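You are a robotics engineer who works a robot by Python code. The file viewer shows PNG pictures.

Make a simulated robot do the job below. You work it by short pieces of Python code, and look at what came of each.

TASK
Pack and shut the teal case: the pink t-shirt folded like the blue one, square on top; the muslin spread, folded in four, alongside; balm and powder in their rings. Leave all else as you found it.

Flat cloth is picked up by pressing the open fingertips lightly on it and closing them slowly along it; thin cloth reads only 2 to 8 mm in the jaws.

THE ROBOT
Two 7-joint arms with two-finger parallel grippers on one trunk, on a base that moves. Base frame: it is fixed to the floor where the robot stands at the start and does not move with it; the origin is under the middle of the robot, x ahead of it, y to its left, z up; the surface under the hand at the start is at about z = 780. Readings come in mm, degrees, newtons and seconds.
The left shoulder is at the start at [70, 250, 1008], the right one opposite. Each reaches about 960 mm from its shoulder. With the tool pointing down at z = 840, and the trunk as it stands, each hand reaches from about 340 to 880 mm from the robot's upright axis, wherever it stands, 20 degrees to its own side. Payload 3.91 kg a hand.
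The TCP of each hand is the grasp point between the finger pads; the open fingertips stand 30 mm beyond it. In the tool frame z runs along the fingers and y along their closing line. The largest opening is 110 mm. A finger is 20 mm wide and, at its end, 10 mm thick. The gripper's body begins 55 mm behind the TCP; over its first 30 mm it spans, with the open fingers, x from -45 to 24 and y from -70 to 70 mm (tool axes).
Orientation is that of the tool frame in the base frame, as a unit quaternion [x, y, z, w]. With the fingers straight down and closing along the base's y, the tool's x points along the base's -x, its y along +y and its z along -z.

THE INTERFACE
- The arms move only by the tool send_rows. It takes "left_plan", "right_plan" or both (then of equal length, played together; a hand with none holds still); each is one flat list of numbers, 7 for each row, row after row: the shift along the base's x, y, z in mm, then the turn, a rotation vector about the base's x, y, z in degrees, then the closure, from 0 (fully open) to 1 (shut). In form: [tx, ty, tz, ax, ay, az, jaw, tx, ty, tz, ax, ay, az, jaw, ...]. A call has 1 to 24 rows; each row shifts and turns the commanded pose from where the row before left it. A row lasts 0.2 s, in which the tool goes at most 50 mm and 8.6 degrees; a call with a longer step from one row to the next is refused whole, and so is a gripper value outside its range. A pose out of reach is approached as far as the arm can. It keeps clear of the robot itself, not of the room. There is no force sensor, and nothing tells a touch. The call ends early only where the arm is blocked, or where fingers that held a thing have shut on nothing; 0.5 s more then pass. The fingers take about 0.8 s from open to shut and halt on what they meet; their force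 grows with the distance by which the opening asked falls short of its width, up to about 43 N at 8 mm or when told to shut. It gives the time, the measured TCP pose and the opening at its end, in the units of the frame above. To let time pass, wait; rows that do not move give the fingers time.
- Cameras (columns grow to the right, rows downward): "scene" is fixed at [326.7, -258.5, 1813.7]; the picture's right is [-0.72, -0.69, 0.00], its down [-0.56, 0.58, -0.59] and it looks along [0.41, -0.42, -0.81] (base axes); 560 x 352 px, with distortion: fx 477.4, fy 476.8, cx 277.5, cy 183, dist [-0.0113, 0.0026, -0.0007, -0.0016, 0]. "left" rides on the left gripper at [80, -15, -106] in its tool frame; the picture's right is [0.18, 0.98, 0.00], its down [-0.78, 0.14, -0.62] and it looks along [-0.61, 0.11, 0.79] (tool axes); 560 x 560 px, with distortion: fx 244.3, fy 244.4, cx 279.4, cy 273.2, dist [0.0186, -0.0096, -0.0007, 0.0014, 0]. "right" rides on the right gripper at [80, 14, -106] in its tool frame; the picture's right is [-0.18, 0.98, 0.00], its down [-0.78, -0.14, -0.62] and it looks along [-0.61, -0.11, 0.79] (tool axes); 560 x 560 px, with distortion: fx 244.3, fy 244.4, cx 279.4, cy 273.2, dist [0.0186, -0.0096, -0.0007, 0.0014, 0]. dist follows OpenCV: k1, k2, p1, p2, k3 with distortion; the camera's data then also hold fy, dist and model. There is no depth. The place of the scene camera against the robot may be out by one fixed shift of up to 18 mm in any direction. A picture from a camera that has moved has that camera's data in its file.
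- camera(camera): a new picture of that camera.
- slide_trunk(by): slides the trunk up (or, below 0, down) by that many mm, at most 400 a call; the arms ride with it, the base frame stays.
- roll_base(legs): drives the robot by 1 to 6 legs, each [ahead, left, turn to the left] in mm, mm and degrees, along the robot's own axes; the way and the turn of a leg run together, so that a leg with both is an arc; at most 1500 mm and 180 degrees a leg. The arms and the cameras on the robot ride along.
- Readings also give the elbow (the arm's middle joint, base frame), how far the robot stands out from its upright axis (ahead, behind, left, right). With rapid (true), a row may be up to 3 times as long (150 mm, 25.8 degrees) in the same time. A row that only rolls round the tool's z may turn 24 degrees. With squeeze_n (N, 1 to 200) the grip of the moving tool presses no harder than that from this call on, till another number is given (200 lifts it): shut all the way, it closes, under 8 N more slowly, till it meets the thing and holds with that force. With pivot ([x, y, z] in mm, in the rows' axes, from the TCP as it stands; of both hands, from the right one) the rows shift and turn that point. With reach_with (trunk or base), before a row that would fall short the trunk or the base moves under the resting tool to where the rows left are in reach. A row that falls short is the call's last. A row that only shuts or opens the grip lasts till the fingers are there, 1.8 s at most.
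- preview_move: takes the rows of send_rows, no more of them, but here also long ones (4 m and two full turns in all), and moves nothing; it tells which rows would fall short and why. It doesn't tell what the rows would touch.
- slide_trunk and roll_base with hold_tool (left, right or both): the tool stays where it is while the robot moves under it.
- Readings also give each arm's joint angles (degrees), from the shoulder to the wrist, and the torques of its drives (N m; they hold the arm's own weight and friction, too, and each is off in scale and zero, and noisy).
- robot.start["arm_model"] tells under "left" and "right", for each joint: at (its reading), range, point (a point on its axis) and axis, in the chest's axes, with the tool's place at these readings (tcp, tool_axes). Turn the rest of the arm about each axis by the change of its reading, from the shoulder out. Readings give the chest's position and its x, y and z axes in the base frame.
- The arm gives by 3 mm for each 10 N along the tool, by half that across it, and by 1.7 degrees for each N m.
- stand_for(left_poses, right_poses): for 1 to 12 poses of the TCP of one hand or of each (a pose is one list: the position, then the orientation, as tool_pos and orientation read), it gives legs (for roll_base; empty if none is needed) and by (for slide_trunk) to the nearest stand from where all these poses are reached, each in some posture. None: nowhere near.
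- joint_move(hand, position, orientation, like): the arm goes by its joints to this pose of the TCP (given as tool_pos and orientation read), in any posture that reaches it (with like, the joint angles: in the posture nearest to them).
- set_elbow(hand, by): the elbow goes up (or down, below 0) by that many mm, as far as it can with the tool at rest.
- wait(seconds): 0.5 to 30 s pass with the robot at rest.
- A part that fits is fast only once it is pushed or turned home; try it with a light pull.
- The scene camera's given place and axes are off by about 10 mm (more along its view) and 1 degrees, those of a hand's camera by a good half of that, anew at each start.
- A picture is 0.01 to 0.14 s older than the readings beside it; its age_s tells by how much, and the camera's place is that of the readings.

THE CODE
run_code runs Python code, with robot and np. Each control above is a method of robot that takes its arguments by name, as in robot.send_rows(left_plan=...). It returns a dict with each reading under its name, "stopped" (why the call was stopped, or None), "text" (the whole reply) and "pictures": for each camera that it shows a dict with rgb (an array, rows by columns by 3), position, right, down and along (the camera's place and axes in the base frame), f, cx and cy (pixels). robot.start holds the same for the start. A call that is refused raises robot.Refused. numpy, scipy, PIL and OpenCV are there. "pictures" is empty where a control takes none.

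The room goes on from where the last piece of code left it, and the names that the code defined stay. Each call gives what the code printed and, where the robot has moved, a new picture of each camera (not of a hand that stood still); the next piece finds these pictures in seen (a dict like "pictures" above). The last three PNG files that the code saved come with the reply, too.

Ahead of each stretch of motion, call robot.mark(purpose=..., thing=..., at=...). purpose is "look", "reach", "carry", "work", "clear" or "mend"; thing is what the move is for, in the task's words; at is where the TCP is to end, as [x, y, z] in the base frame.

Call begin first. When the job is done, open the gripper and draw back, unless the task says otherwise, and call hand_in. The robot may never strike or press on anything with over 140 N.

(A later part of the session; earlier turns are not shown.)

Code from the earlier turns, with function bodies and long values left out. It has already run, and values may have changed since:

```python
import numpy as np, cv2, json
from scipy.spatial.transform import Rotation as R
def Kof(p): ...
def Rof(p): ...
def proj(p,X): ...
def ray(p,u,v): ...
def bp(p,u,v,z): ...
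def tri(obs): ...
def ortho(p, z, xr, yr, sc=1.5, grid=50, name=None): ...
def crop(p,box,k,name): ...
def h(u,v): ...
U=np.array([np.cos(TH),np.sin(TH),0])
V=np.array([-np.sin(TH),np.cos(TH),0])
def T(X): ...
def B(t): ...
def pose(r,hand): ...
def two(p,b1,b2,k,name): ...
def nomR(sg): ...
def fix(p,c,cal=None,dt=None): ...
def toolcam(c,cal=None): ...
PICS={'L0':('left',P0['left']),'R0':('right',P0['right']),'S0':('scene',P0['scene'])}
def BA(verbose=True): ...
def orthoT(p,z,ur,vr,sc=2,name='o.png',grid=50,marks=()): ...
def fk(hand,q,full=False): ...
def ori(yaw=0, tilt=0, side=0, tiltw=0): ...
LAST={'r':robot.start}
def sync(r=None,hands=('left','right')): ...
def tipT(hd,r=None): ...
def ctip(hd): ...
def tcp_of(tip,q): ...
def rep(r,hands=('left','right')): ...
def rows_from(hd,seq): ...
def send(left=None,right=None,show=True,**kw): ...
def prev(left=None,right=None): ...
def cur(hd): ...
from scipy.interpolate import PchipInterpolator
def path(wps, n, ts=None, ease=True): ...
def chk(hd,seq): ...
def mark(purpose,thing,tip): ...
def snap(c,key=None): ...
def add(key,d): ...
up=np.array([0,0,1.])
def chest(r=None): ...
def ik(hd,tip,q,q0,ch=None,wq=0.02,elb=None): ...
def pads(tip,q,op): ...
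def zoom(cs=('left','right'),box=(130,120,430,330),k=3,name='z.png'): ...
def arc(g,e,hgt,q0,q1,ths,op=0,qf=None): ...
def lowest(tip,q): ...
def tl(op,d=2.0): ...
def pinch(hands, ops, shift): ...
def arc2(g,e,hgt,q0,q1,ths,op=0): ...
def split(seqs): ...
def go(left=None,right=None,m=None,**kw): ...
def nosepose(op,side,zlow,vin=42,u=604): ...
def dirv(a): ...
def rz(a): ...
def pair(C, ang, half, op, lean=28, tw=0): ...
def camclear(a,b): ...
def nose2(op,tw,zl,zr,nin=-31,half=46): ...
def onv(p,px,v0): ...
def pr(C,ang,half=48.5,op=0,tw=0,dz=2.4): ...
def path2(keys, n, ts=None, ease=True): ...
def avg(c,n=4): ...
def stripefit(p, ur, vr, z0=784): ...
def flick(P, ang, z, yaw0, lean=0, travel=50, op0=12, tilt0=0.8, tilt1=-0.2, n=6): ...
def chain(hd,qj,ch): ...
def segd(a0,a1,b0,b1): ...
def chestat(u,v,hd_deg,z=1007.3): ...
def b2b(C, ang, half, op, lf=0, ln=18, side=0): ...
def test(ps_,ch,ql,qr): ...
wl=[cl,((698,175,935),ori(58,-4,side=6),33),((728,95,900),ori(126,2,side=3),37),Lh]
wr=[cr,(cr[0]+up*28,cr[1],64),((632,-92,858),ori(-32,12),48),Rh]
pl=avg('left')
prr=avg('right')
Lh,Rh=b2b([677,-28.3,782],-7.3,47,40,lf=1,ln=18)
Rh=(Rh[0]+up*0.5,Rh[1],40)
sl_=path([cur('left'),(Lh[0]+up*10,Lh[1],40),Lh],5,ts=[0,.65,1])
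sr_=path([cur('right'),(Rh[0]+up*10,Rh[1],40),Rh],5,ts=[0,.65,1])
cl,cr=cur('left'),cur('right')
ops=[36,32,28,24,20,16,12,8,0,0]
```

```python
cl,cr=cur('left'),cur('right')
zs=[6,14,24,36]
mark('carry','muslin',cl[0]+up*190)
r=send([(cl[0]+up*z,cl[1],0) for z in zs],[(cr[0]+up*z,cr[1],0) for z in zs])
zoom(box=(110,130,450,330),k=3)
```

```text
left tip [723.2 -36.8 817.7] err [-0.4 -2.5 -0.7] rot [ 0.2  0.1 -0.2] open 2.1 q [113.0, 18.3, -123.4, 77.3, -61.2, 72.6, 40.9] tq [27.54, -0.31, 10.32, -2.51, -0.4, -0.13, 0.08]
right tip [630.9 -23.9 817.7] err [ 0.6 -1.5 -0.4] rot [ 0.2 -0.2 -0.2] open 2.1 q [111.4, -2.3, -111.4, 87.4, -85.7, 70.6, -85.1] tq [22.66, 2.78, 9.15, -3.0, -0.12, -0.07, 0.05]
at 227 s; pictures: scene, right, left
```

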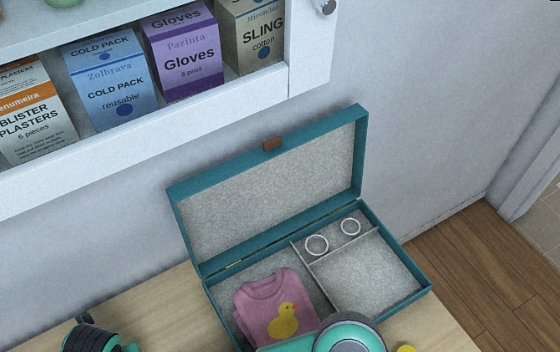

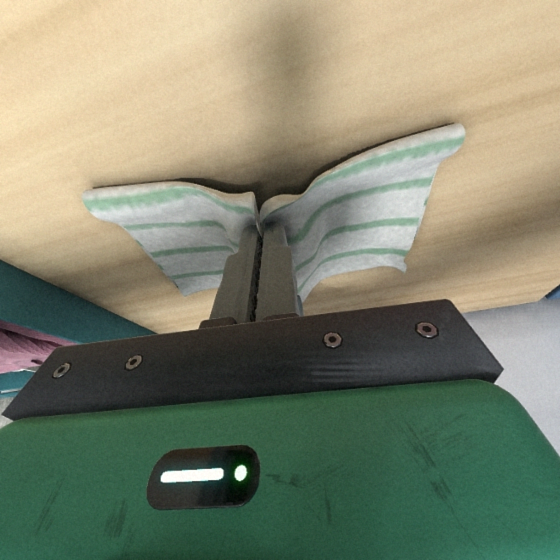

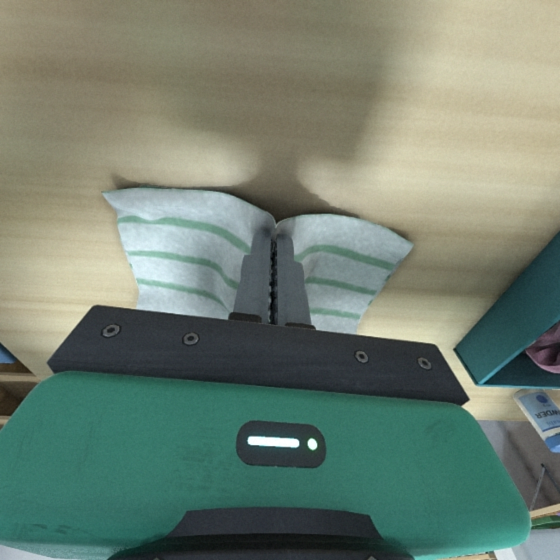

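```python
cl,cr=cur('left'),cur('right'); C0=(cl[0]+cr[0])/2; OFFL=(cl[0]-C0,cl[1]); OFFR=(cr[0]-C0,cr[1]); ANG0=-7.3
def both(C,ang,side=0,op=0):
    Q=R.from_rotvec([-np.radians(side),0,0])*rz(ang-ANG0); Qb=R.from_rotvec(-np.radians(side)*U)*rz(ang-ANG0); C=np.asarray(C,float)
    return (C+Q.apply(OFFL[0]),Qb*OFFL[1],op),(C+Q.apply(OFFR[0]),Qb*OFFR[1],op)
def path3(keys,n,ts=None,ease=True,op=0):
    K=np.array(keys,float)
    if ts is None: ts=np.r_[0,np.cumsum(np.linalg.norm(np.diff(K[:,:3],axis=0),axis=1))]
    ts=np.asarray(ts,float)/ts[-1]; s=np.arange(1,n+1)/n
    if ease: s=0.5*s+0.5*(3*s*s-2*s**3)
    X=PchipInterpolator(ts,K)(np.clip(s,0,1)); W=[both(x[:3],x[3],x[4],op) for x in X]
    return [w[0] for w in W],[w[1] for w in W]
print(C0)
sl_,sr_=path3([(*C0,ANG0,0),(C0[0],C0[1],915,ANG0,0),(660,-50,980,0,0)],12)
r=go(sl_,sr_,m=('carry','muslin',sl_[-1][0]))
zoom(box=(130,90,430,330),k=3,name='z1.png')
```

```text
[677.  -28.3 818.2]
every row is in reach
left tip [706.7 -52.  979.7] err [-0.3 -2.  -0.4] rot [0.  0.2 0.1] open 2.3 q [124.6, 17.0, -118.5, 73.1, -53.0, 86.0, 46.9] tq [25.9, 0.16, 9.13, -3.49, -0.59, -0.23, 0.04]
right tip [614.4 -51.8 979.4] err [ 1.4 -1.8 -0.5] rot [ 0.1  0.  -0.3] open 2.1 q [122.0, 5.2, -100.6, 88.9, -75.8, 80.9, -99.1] tq [21.71, 2.48, 8.99, -4.03, -0.06, -0.06, 0.13]
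at 230 s; pictures: scene, right, left, z1.png
```

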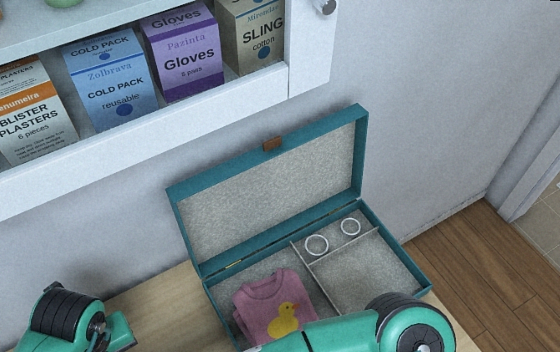

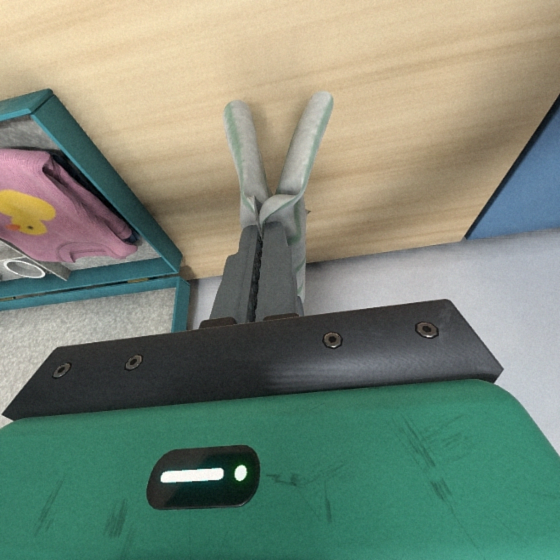

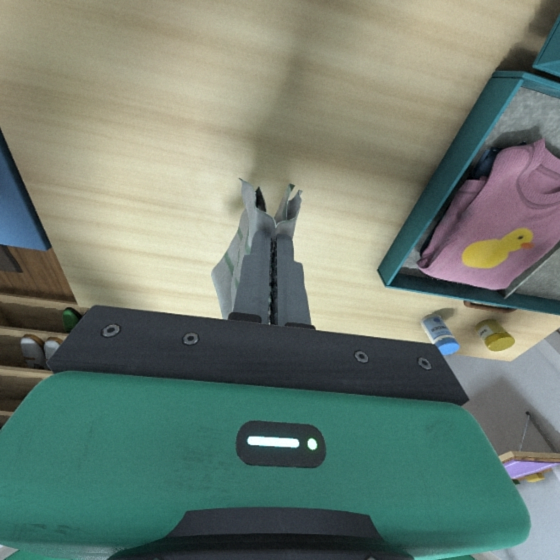

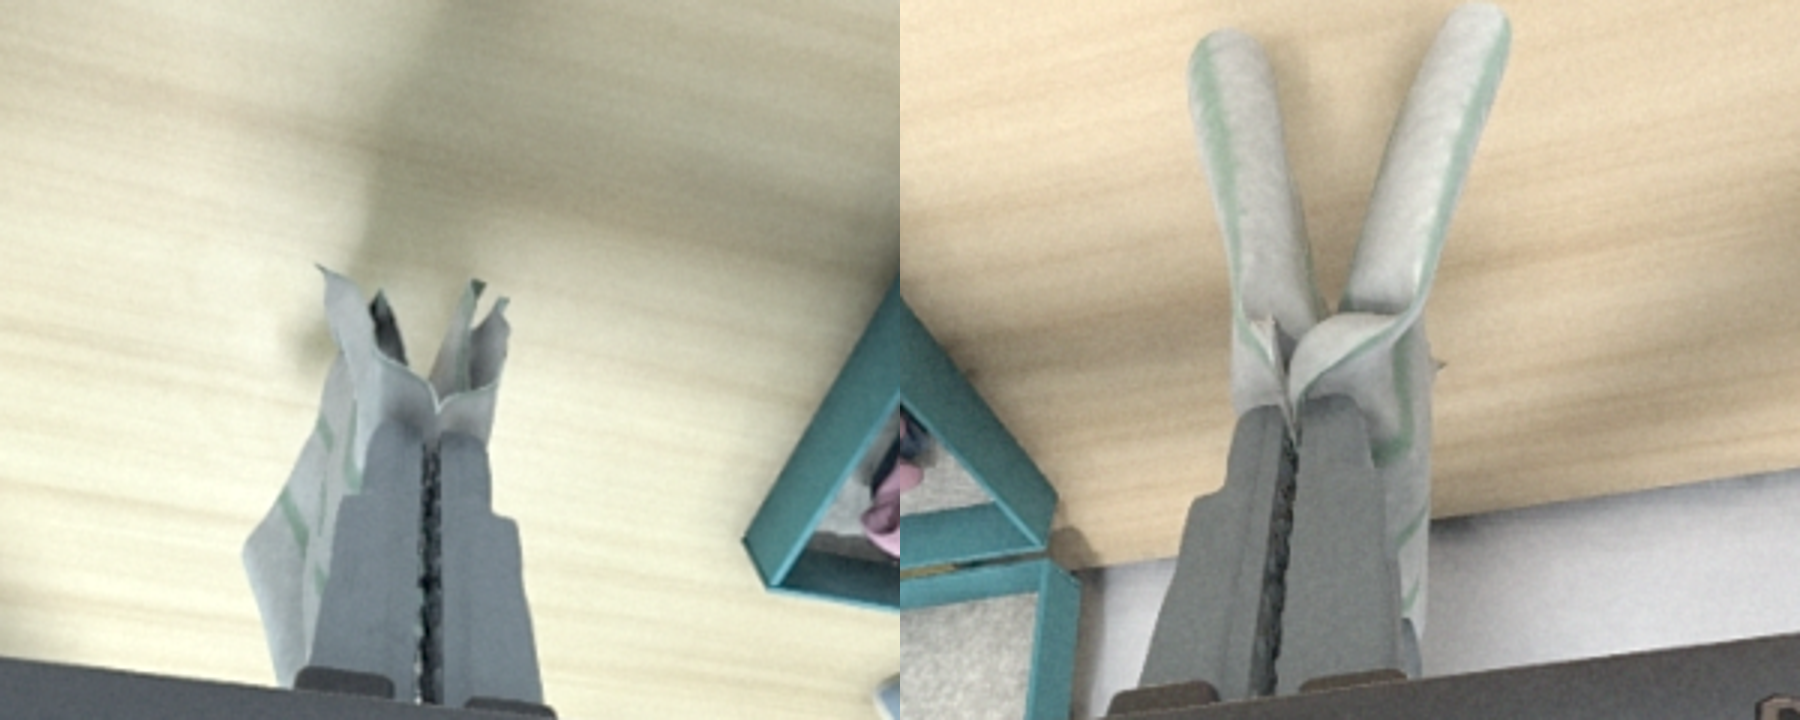

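```python
pl=avg('left'); prr=avg('right')
for nm,p,px in [('near lead',prr,(236,103)),('near trail',prr,(322,94)),('far trail',pl,(241,180)),('far trail in',pl,(256,187)),('far lead',pl,(299,189)),('far lead in',pl,(290,183))]:
    print(nm,[np.round(T(bp(p,*px,z))) for z in (850,860,870)])
print(tri([(prr,322,94),(pl,212,273)])[0]@np.array([U,V,[0,0,1]]).T, tri([(prr,322,94),(pl,212,273)])[1])
print(tri([(prr,310,211),(pl,236,178)])[0]@np.array([U,V,[0,0,1]]).T, tri([(prr,310,211),(pl,236,178)])[1])
r0=LAST['r']; qL=np.array(r0['left_joint angles']); qR=np.array(r0['right_joint angles'])
for bs in [(43,-470,0),(43,-500,0),(43,-440,-8),(43,-400,-12),(55,-480,-5)]:
    ch2=chestat(*bs); rel=np.array([660-43,-50+138,0]); print(bs,'hands after roll',np.round(rz(bs[2]+0.6).apply(rel)+[bs[0],bs[1],0]))
    q1,q2=test(both([657,-430,965],0,0),ch2,qL,qR)
    for sd in(-15,-25): q1,q2=test(both([657,-640,798],0,sd),ch2,q1,q2)
```

```text
near lead [array([592., -67., 850.]), array([588., -66., 860.]), array([584., -64., 870.])]
near trail [array([600.,   2., 850.]), array([596.,   1., 860.]), array([592.,  -1., 870.])]
far trail [array([698., -18., 850.]), array([702., -19., 860.]), array([705., -20., 870.])]
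far trail in [array([694., -35., 850.]), array([698., -35., 860.]), array([701., -35., 870.])]
far lead [array([700., -81., 850.]), array([704., -79., 860.]), array([707., -78., 870.])]
far lead in [array([705., -70., 850.]), array([708., -69., 860.]), array([711., -68., 870.])]
[588.8   1.3 877.6] [array([ 4.5, -0.6]), array([2.6, 0.2])]
[705.4 -16.  867.4] [array([ 1. , -0.1]), array([1.2, 0.2])]
(43, -470, 0) hands after roll [ 659. -376.    0.]
 L [ 122.   11. -118.   70.  -52.   85.   49.] 0.0 [ 453. -162. 1211.]  R [ 122.   13. -102.   97.  -78.   79.  -99.] 0.0 [ 451. -787. 1212.]  foreL-wristR 121 fore-fore 122 wr 166
 L [ 90. -22. -90.  34. -97. 101.  56.] 12.0 [ 477. -387. 1011.]  R [ 108.   50. -113.  118.  -96.   56. -107.] 0.0 [  373. -1013.  1085.]  foreL-wristR 125 fore-fore 132 wr 157
 L [  89.  -22.  -90.   38. -103.  105.   57.] 34.0 [ 477. -387. 1005.]  R [ 105.   55. -112.  118.  -93.   48. -112.] 0.0 [  351. -1036.  1065.]  foreL-wristR 125 fore-fore 135 wr 144
(43, -500, 0) hands after roll [ 659. -406.    0.]
 L [ 123.   14. -118.   72.  -53.   85.   48.] 0.0 [ 448. -168. 1212.]  R [ 121.    9. -102.   93.  -77.   80.  -98.] 0.0 [ 456. -788. 1212.]  foreL-wristR 119 fore-fore 120 wr 166
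 L [ 100.  -22. -117.   36.  -67.   93.   54.] 0.0 [ 473. -415. 1062.]  R [ 108.   46. -113.  118.  -97.   56. -103.] 0.0 [  394. -1022.  1090.]  foreL-wristR 126 fore-fore 128 wr 166
 L [  89.  -22.  -90.   35. -104.  108.   55.] 15.8 [ 477. -417. 1003.]  R [ 104.   51. -111.  118.  -95.   48. -107.] 0.0 [  372. -1048.  1069.]  foreL-wristR 121 fore-fore 131 wr 154
(43, -440, -8) hands after roll [ 666. -432.    0.]
 L [ 125.   18. -120.   76.  -53.   83.   55.] 0.0 [ 482. -138. 1219.]  R [ 120.    8. -100.   93.  -77.   78. -104.] 0.0 [ 416. -777. 1208.]  foreL-wristR 132 fore-fore 133 wr 166
 L [ 102.  -21. -127.   34.  -57.   92.   56.] 0.0 [ 485. -407. 1071.]  R [ 105.   43. -110.  112.  -93.   55. -115.] 0.0 [ 337. -992. 1083.]  foreL-wristR 130 fore-fore 133 wr 166
 L [  89.  -22.  -90.   28. -103.  109.   56.] 11.9 [ 484. -418. 1004.]  R [ 101.   47. -108.  112.  -88.   48. -120.] 0.0 [  316. -1013.  1060.]  foreL-wristR 122 fore-fore 133 wr 157
(43, -400, -12) hands after roll [ 665. -436.    0.]
 L [ 125.   19. -121.   77.  -52.   83.   58.] 0.0 [ 500. -126. 1221.]  R [ 120.    8. -100.   93.  -78.   78. -109.] 0.0 [ 392. -767. 1204.]  foreL-wristR 137 fore-fore 138 wr 166
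 L [  99.  -22. -126.   27.  -58.   94.   55.] 0.0 [ 484. -405. 1054.]  R [ 104.   42. -109.  108.  -90.   55. -123.] 0.0 [ 304. -968. 1077.]  foreL-wristR 128 fore-fore 132 wr 166
 L [  89.  -22.  -90.   25. -103.  108.   56.] 17.3 [ 484. -409. 1004.]  R [ 100.   46. -106.  108.  -83.   49. -129.] 0.0 [ 284. -986. 1053.]  foreL-wristR 123 fore-fore 134 wr 153
(55, -480, -5) hands after roll [ 677. -440.    0.]
 L [ 125.   20. -120.   79.  -53.   83.   53.] 0.0 [ 473. -146. 1221.]  R [ 121.    6. -100.   93.  -77.   79. -100.] 0.0 [ 444. -785. 1213.]  foreL-wristR 129 fore-fore 130 wr 166
 L [ 105.  -17. -126.   45.  -57.   88.   58.] 0.0 [ 500. -403. 1096.]  R [ 106.   42. -111.  116.  -96.   55. -106.] 0.0 [  378. -1014.  1090.]  foreL-wristR 136 fore-fore 138 wr 166
 L [  96.  -22. -111.   33.  -80.  104.   57.] 0.1 [ 494. -434. 1039.]  R [ 103.   47. -110.  117.  -93.   47. -111.] 0.0 [  356. -1039.  1067.]  foreL-wristR 126 fore-fore 134 wr 166
at 231 s; pictures: none, as the robot has not moved
```

```python
mark('carry','muslin',[711,-640,798])
r=robot.roll_base(legs=[[22,-376,-4.4]])
sync(r); rep(r); print(r['robot x, y, heading'], T(np.r_[r['robot x, y, heading'][:2],0]))
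pl=avg('left'); prr=avg('right'); ps=avg('scene')
```

```text
left tip [ 715.3 -464.7  979.5] err [0. 0. 0.] rot [0. 0. 0.] open 2.3 q [124.5, 16.9, -118.5, 73.0, -53.0, 86.1, 46.8] tq [26.75, 0.26, 8.87, -3.02, -0.79, -0.27, 0.13]
right tip [ 622.6 -458.   979.3] err [0. 0. 0.] rot [0. 0. 0.] open 2.1 q [122.1, 5.3, -100.6, 89.1, -75.9, 80.9, -99.0] tq [21.44, 2.91, 9.6, -3.39, 0.11, -0.16, 0.07]
[-76.7, -502.1, -18.4] [  45.3 -505.9    0. ]
at 235 s; pictures: scene, right, left
```

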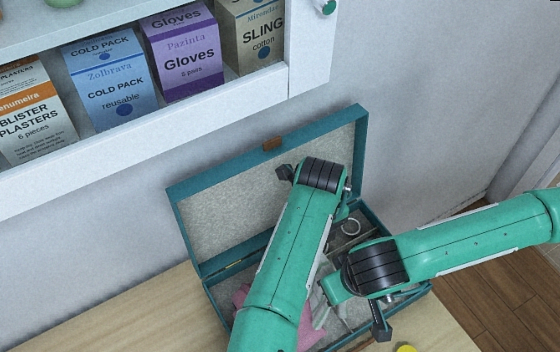

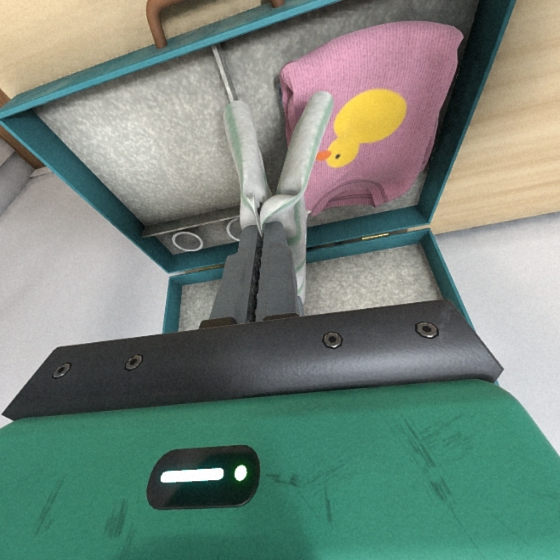

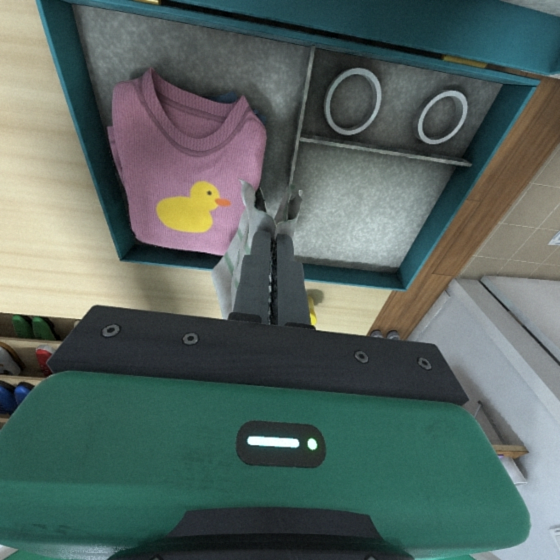

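```python
PICS['L5']=('left',robot.camera(camera='left')['pictures']['left']); PICS['R5']=('right',robot.camera(camera='right')['pictures']['right'])
PL5,PR5=pl,prr
_=orthoT(pl,804,(540,850),(-720,-230),2.0,'ol.png'); _=orthoT(prr,828,(440,850),(-720,-230),2.0,'or.png')
for nm,px,z in [('big',(353,101),804),('small',(442,117),804),('cross/div',(299,139),817),('cross right',(470,165),817),('front right outer',(407,289),828),('front left outer',(120,260),828)]:
    print(nm,np.round(T(bp(pl,*px,z)),1))
for nm,px,z in [('small',(186,240),804),('div front',(213,47),817),('front right outer',(0,113),828),('cross right',(143,235),817)]:
    print(nm,np.round(T(bp(prr,*px,z)),1))
print(T(tri([(pl,442,117),(prr,186,240)])[0]),T(tri([(pl,470,165),(prr,143,235)])[0]))
```

```text
big [ 786.5 -538.1  804. ]
small [ 783.8 -636.8  804. ]
cross/div [ 748.1 -487.4  817. ]
cross right [ 744.2 -686.2  817. ]
front right outer [ 561.2 -692.1  828. ]
front left outer [ 568.  -258.8  828. ]
small [ 776.4 -632.1  804. ]
div front [ 569.8 -479.7  817. ]
front right outer [ 559.1 -675.8  828. ]
cross right [ 735.4 -675.2  817. ]
[ 783.7 -639.2  796.9] [ 743.6 -687.8  808.9]
at 235 s; pictures: ol.png, or.png
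```

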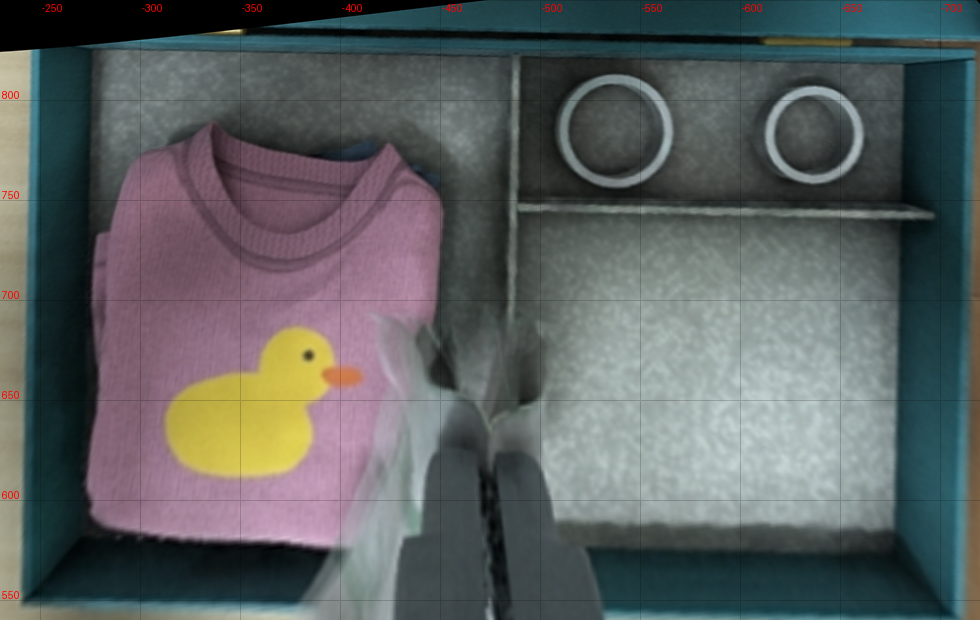

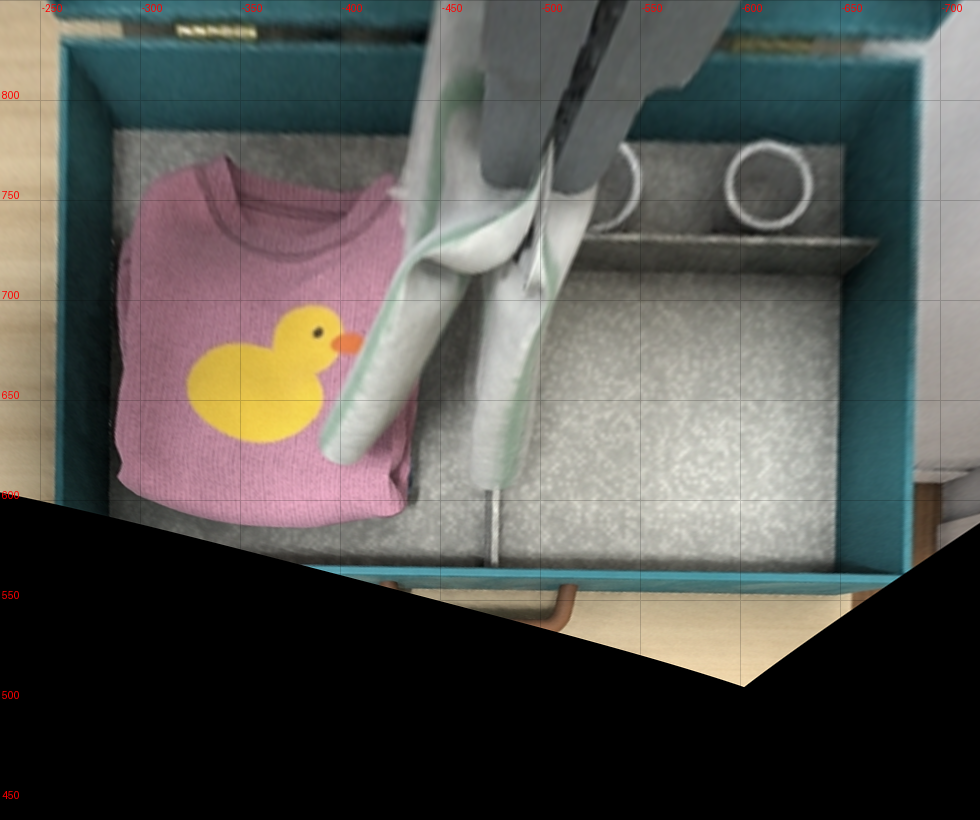

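```python
cl,cr=cur('left'),cur('right'); C0=(cl[0]+cr[0])/2; OFFL=(cl[0]-C0,cl[1]); OFFR=(cr[0]-C0,cr[1]); ANG0=-4.1
sl_,sr_=path3([(*C0,ANG0,0),(663,-466,938,-1,-24)],6)
r=go(sl_,sr_,m=('carry','muslin',[708,-640,798]))
zoom(box=(130,90,430,330),k=3,name='z2.png')
```

```text
every row is in reach
left tip [ 709.7 -466.7  937.8] err [0.2 0.1 0. ] rot [-0.  -0.   0.2] open 2.1 q [123.3, 4.1, -126.7, 69.0, -59.3, 95.8, 53.2] tq [26.68, 2.32, 7.62, -3.31, -0.87, 0.05, 0.04]
right tip [ 616.3 -465.1  938.5] err [-0.2  0.2  0.2] rot [-0.1  0.1  0. ] open 2.1 q [112.6, 19.7, -97.4, 103.2, -83.8, 59.5, -93.8] tq [22.73, -0.76, 10.52, -2.54, 0.12, -0.37, 0.09]
at 237 s; pictures: scene, right, left, z2.png
```

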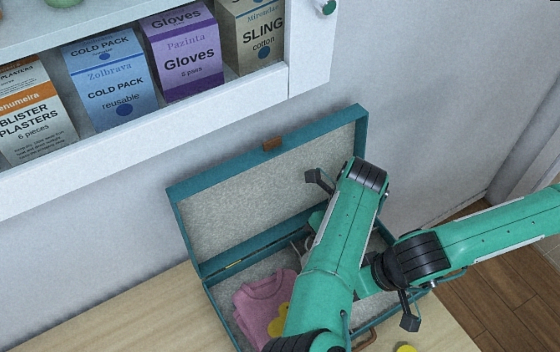

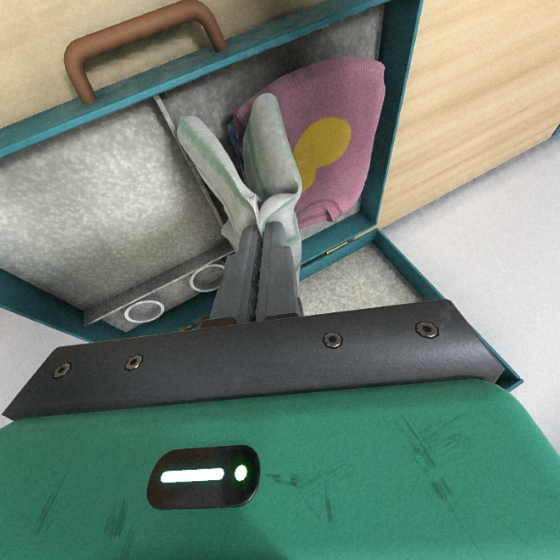

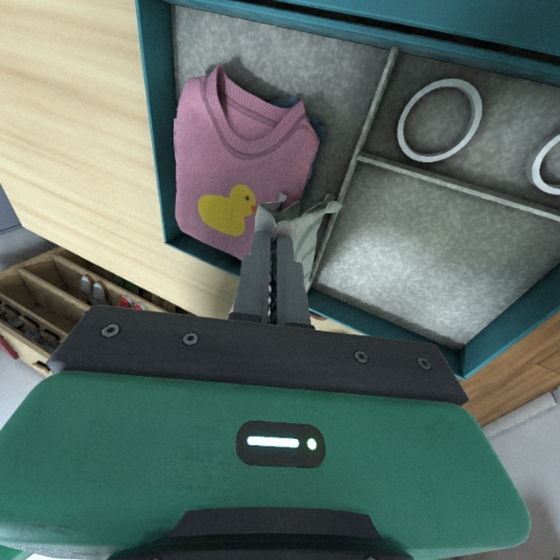

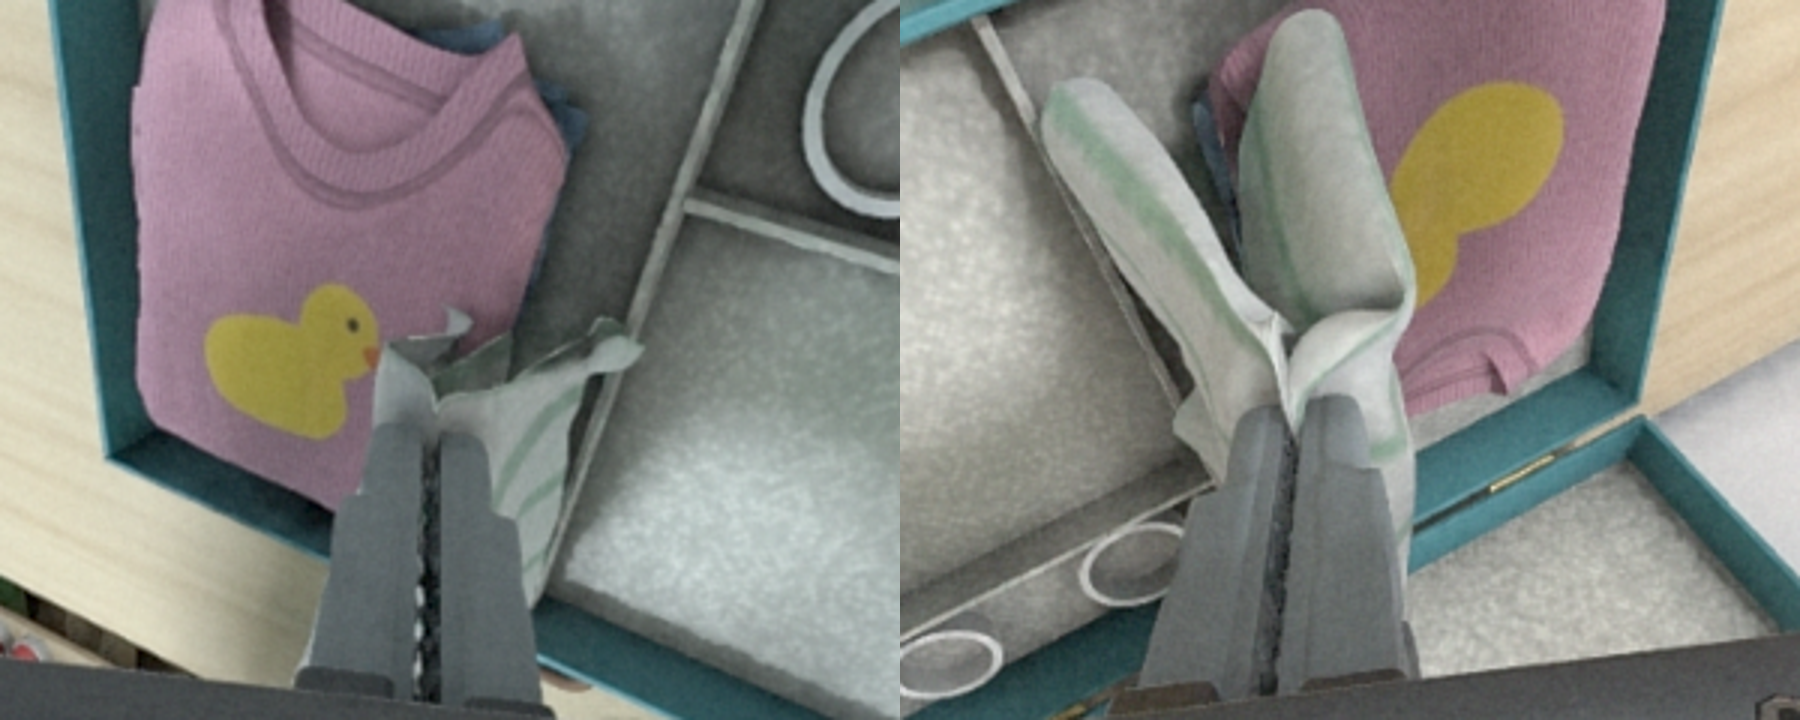

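```python
pl=avg('left'); prr=avg('right')
for nm,o in [('far lead',[(pl,343.5,206),(prr,222,231)]),('near lead',[(pl,305,291),(prr,186,122)]),('cross/div',[(pl,358,158),(prr,234,250)]),('div front',[(pl,311,288),(prr,156,96)]),('near trail',[(pl,233,290),(prr,267,95)])]:
    X,e_=tri(o); print(nm,np.round(T(X),1),e_)
print([np.round(T(bp(pl,343.5,206,z))) for z in (810,820,830)],[np.round(T(bp(prr,186,122,z))) for z in (810,820,830)])
crop(pl,(220,160,380,320),5,'c1.png'); crop(prr,(150,80,320,270),5,'c2.png')
```

```text
far lead [ 703.3 -489.9  816.6] [array([-2.2, -0.8]), array([-1.9,  0.8])]
near lead [ 586.6 -477.2  825.5] [array([-4.6, -1.8]), array([-8.1,  2.9])]
cross/div [ 746.9 -487.8  810.2] [array([-1.5, -0.6]), array([-1.1,  0.4])]
div front [ 573.2 -484.1  798.7] [array([-2. , -0.9]), array([-4. ,  1.3])]
near trail [ 579.2 -410.7  865.8] [array([6.1, 1.3]), array([11.5, -1.6])]
[array([ 701., -492.,  810.]), array([ 704., -493.,  820.]), array([ 708., -493.,  830.])] [array([ 593., -470.,  810.]), array([ 589., -470.,  820.]), array([ 585., -471.,  830.])]
at 237 s; pictures: c1.png, c2.png
```

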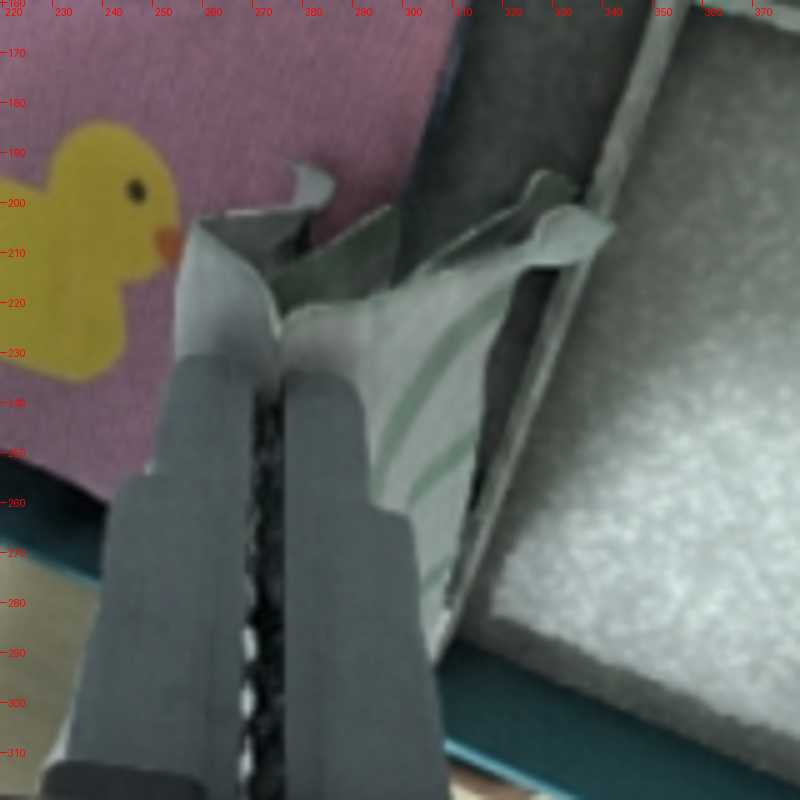

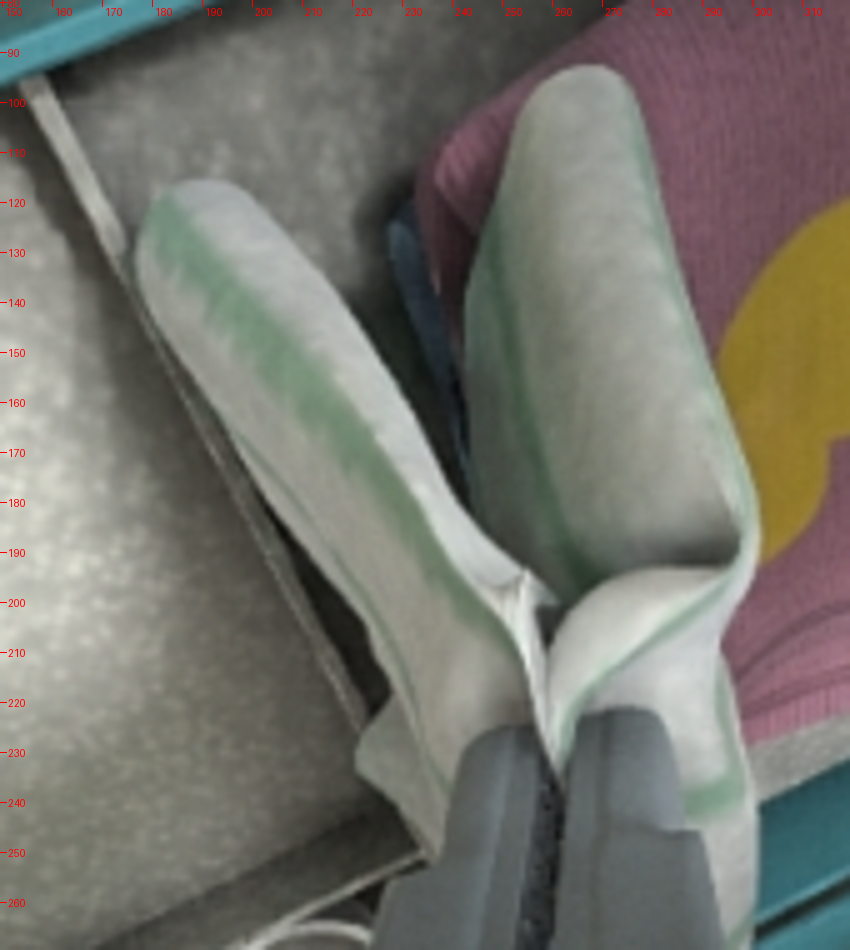

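```python
sl_,sr_=path3([(663,-466,938,-1,-24),(663,-463,917,-1,-24),(663,-500,903,-1,-24),(662,-553,862,-1,-24),(662,-600,822,-1,-24),(662,-630,803,-1,-24)],20)
r=go(sl_,sr_,m=('carry','muslin',sl_[-1][0]))
zoom(box=(110,110,450,340),k=3,name='z3.png')
```

```text
every row is in reach
left tip [ 708.4 -629.4  802.2] err [-0.   1.4 -0.6] rot [-0.   0.2  0.2] open 2.1 q [102.6, -16.9, -121.5, 42.6, -67.2, 97.3, 56.9] tq [28.13, 2.19, 5.87, -2.8, -0.64, 0.3, 0.05]
right tip [ 615.8 -628.6  803.3] err [0.3 0.6 0. ] rot [-0.   0.1 -0.1] open 2.1 q [103.5, 41.5, -108.1, 114.6, -94.5, 49.5, -104.1] tq [20.66, -2.68, 10.34, -0.03, -0.14, -0.5, 0.13]
at 242 s; pictures: scene, right, left
```

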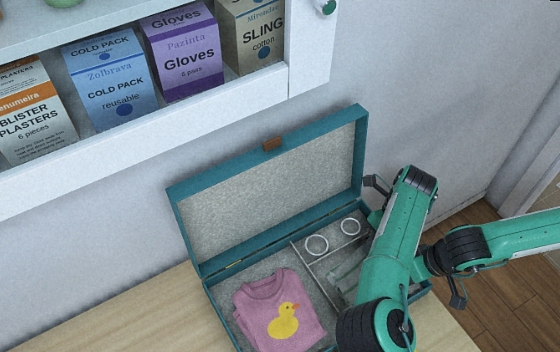

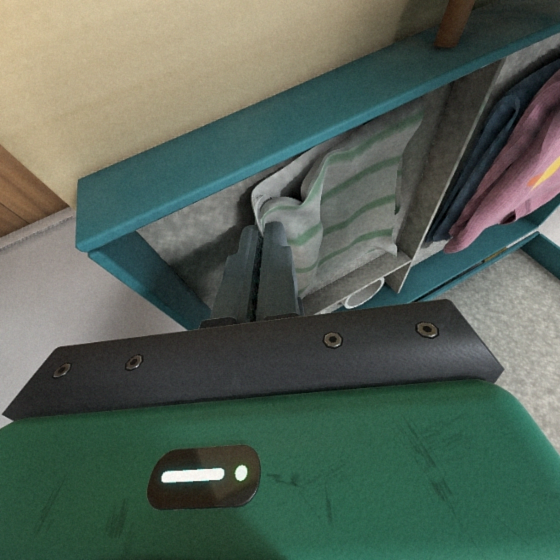

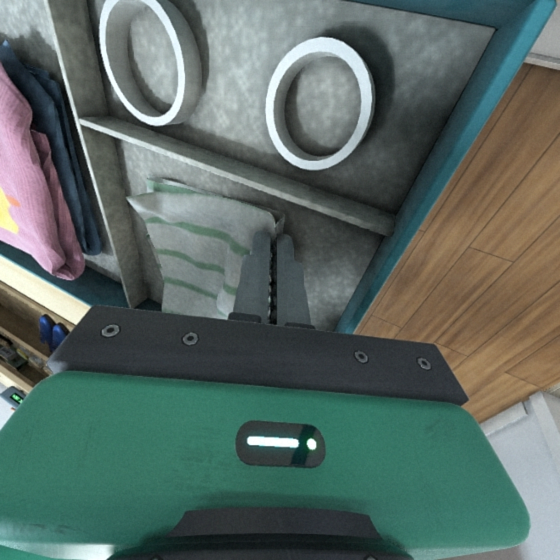

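```python
a1=both((662,-634,798),-1,-24,0); a2=both((662,-634,798),-1,-24,17)
mark('carry','muslin',a1[0][0]); r=send([a1[0]],[a1[1]],show=False)
sl_,sr_=path3([(662,-634,798,-1,-24),(662,-646,812,-1,-24),(662,-656,836,-1,-20),(662,-645,895,-1,-4)],7,op=17)
r=go([a2[0],a2[0]]+sl_,[a2[1],a2[1]]+sr_,m=('clear','muslin',sl_[-1][0]))
pl=avg('left'); prr=avg('right')
_=orthoT(pl,792,(550,830),(-700,-460),3,'ol.png',grid=20); _=orthoT(prr,792,(550,830),(-700,-460),3,'or.png',grid=20)
```

```text
every row is in reach
left tip [ 709.  -644.   894.6] err [ 0.5  1.8 -0.5] rot [ 0.1 -0.  -0.1] open 17.2 q [110.4, -5.7, -110.4, 54.0, -61.7, 88.8, 58.4] tq [27.18, 1.94, 7.81, -2.32, -0.45, 0.21, 0.08]
right tip [ 616.2 -642.3  894.5] err [ 0.6  1.9 -0.5] rot [ 0.3 -0.2  0. ] open 16.9 q [116.9, 33.5, -107.2, 111.2, -86.2, 70.7, -106.1] tq [21.08, -2.21, 9.71, -2.8, -0.29, -0.22, 0.11]
at 246 s; pictures: scene, right, left, ol.png, or.png
```

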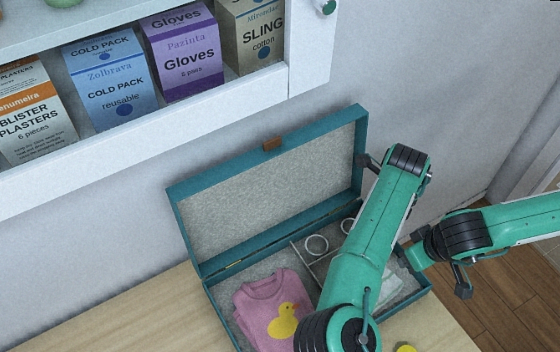

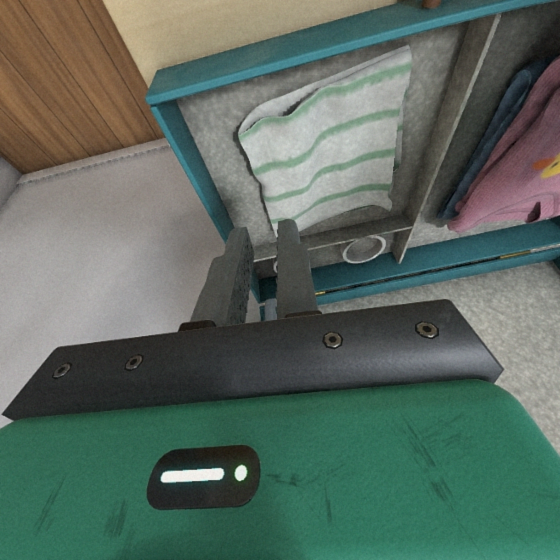

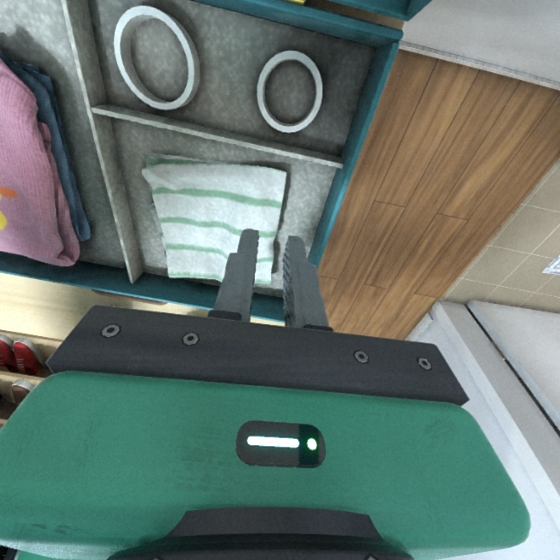

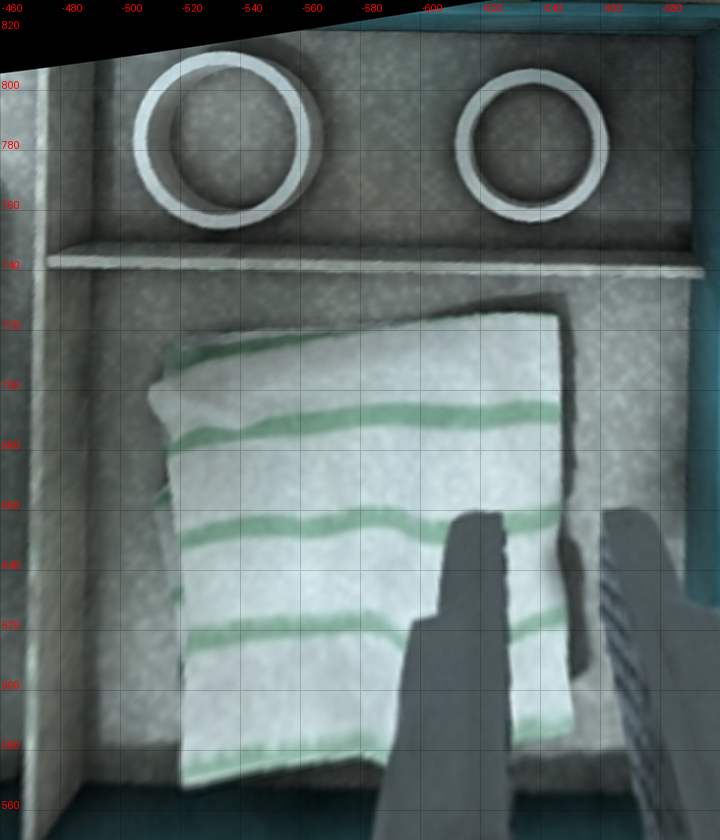

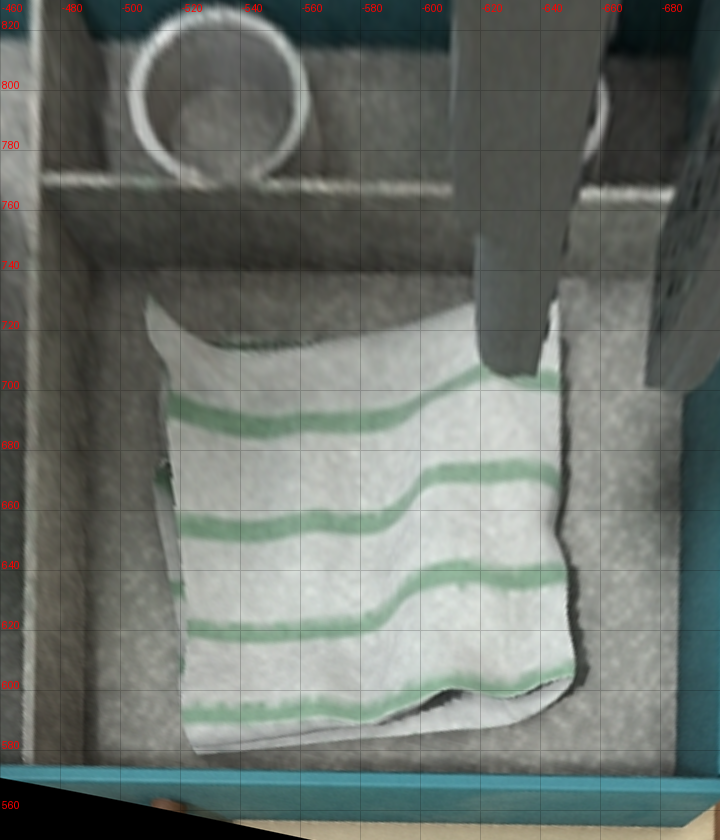

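```python
PL6=pl; PR6=prr
cl,cr=cur('left'),cur('right')
Lp=((715,-290,940),ori(228,0),17); Rp=((470,-541,862),ori(0,6),72)
sl_=path([cl,((712,-520,935),ori(195,0),17),Lp,Lp],16,ts=[0,.3,.85,1],ease=False)
sr_=path([cr,((585,-650,905),ori(0,15,side=-3),30),((505,-590,895),ori(0,9),60),Rp],16,ts=[0,.35,.72,1],ease=False)
r=go(sl_,sr_,m=('reach','balm',Rp[0]))
pl=avg('left'); prr=avg('right'); PL7,PR7=pl,prr
_=orthoT(prr,825.5,(400,560),(-600,-370),4,'or.png',grid=20)
crop(prr,(170,120,480,320),3.4,'c1.png')
```

```text
every row is in reach
left tip [ 714.7 -288.5  939.4] err [-0.3  1.5 -0.6] rot [-0.2  0.3 -0.1] open 17.2 q [125.0, 37.9, -121.8, 84.8, -62.1, 84.7, 90.3] tq [23.25, -3.78, 11.22, -2.34, -0.24, 0.04, 0.06]
right tip [ 469.6 -539.5  862.5] err [-0.4  1.5  0.5] rot [ 0.2  0.1 -0. ] open 72.0 q [117.1, 18.8, -103.7, 120.6, -75.9, 73.9, -87.1] tq [19.89, 0.58, 8.68, -2.56, -0.11, 0.03, 0.06]
at 250 s; pictures: scene, right, left, or.png, c1.png
```

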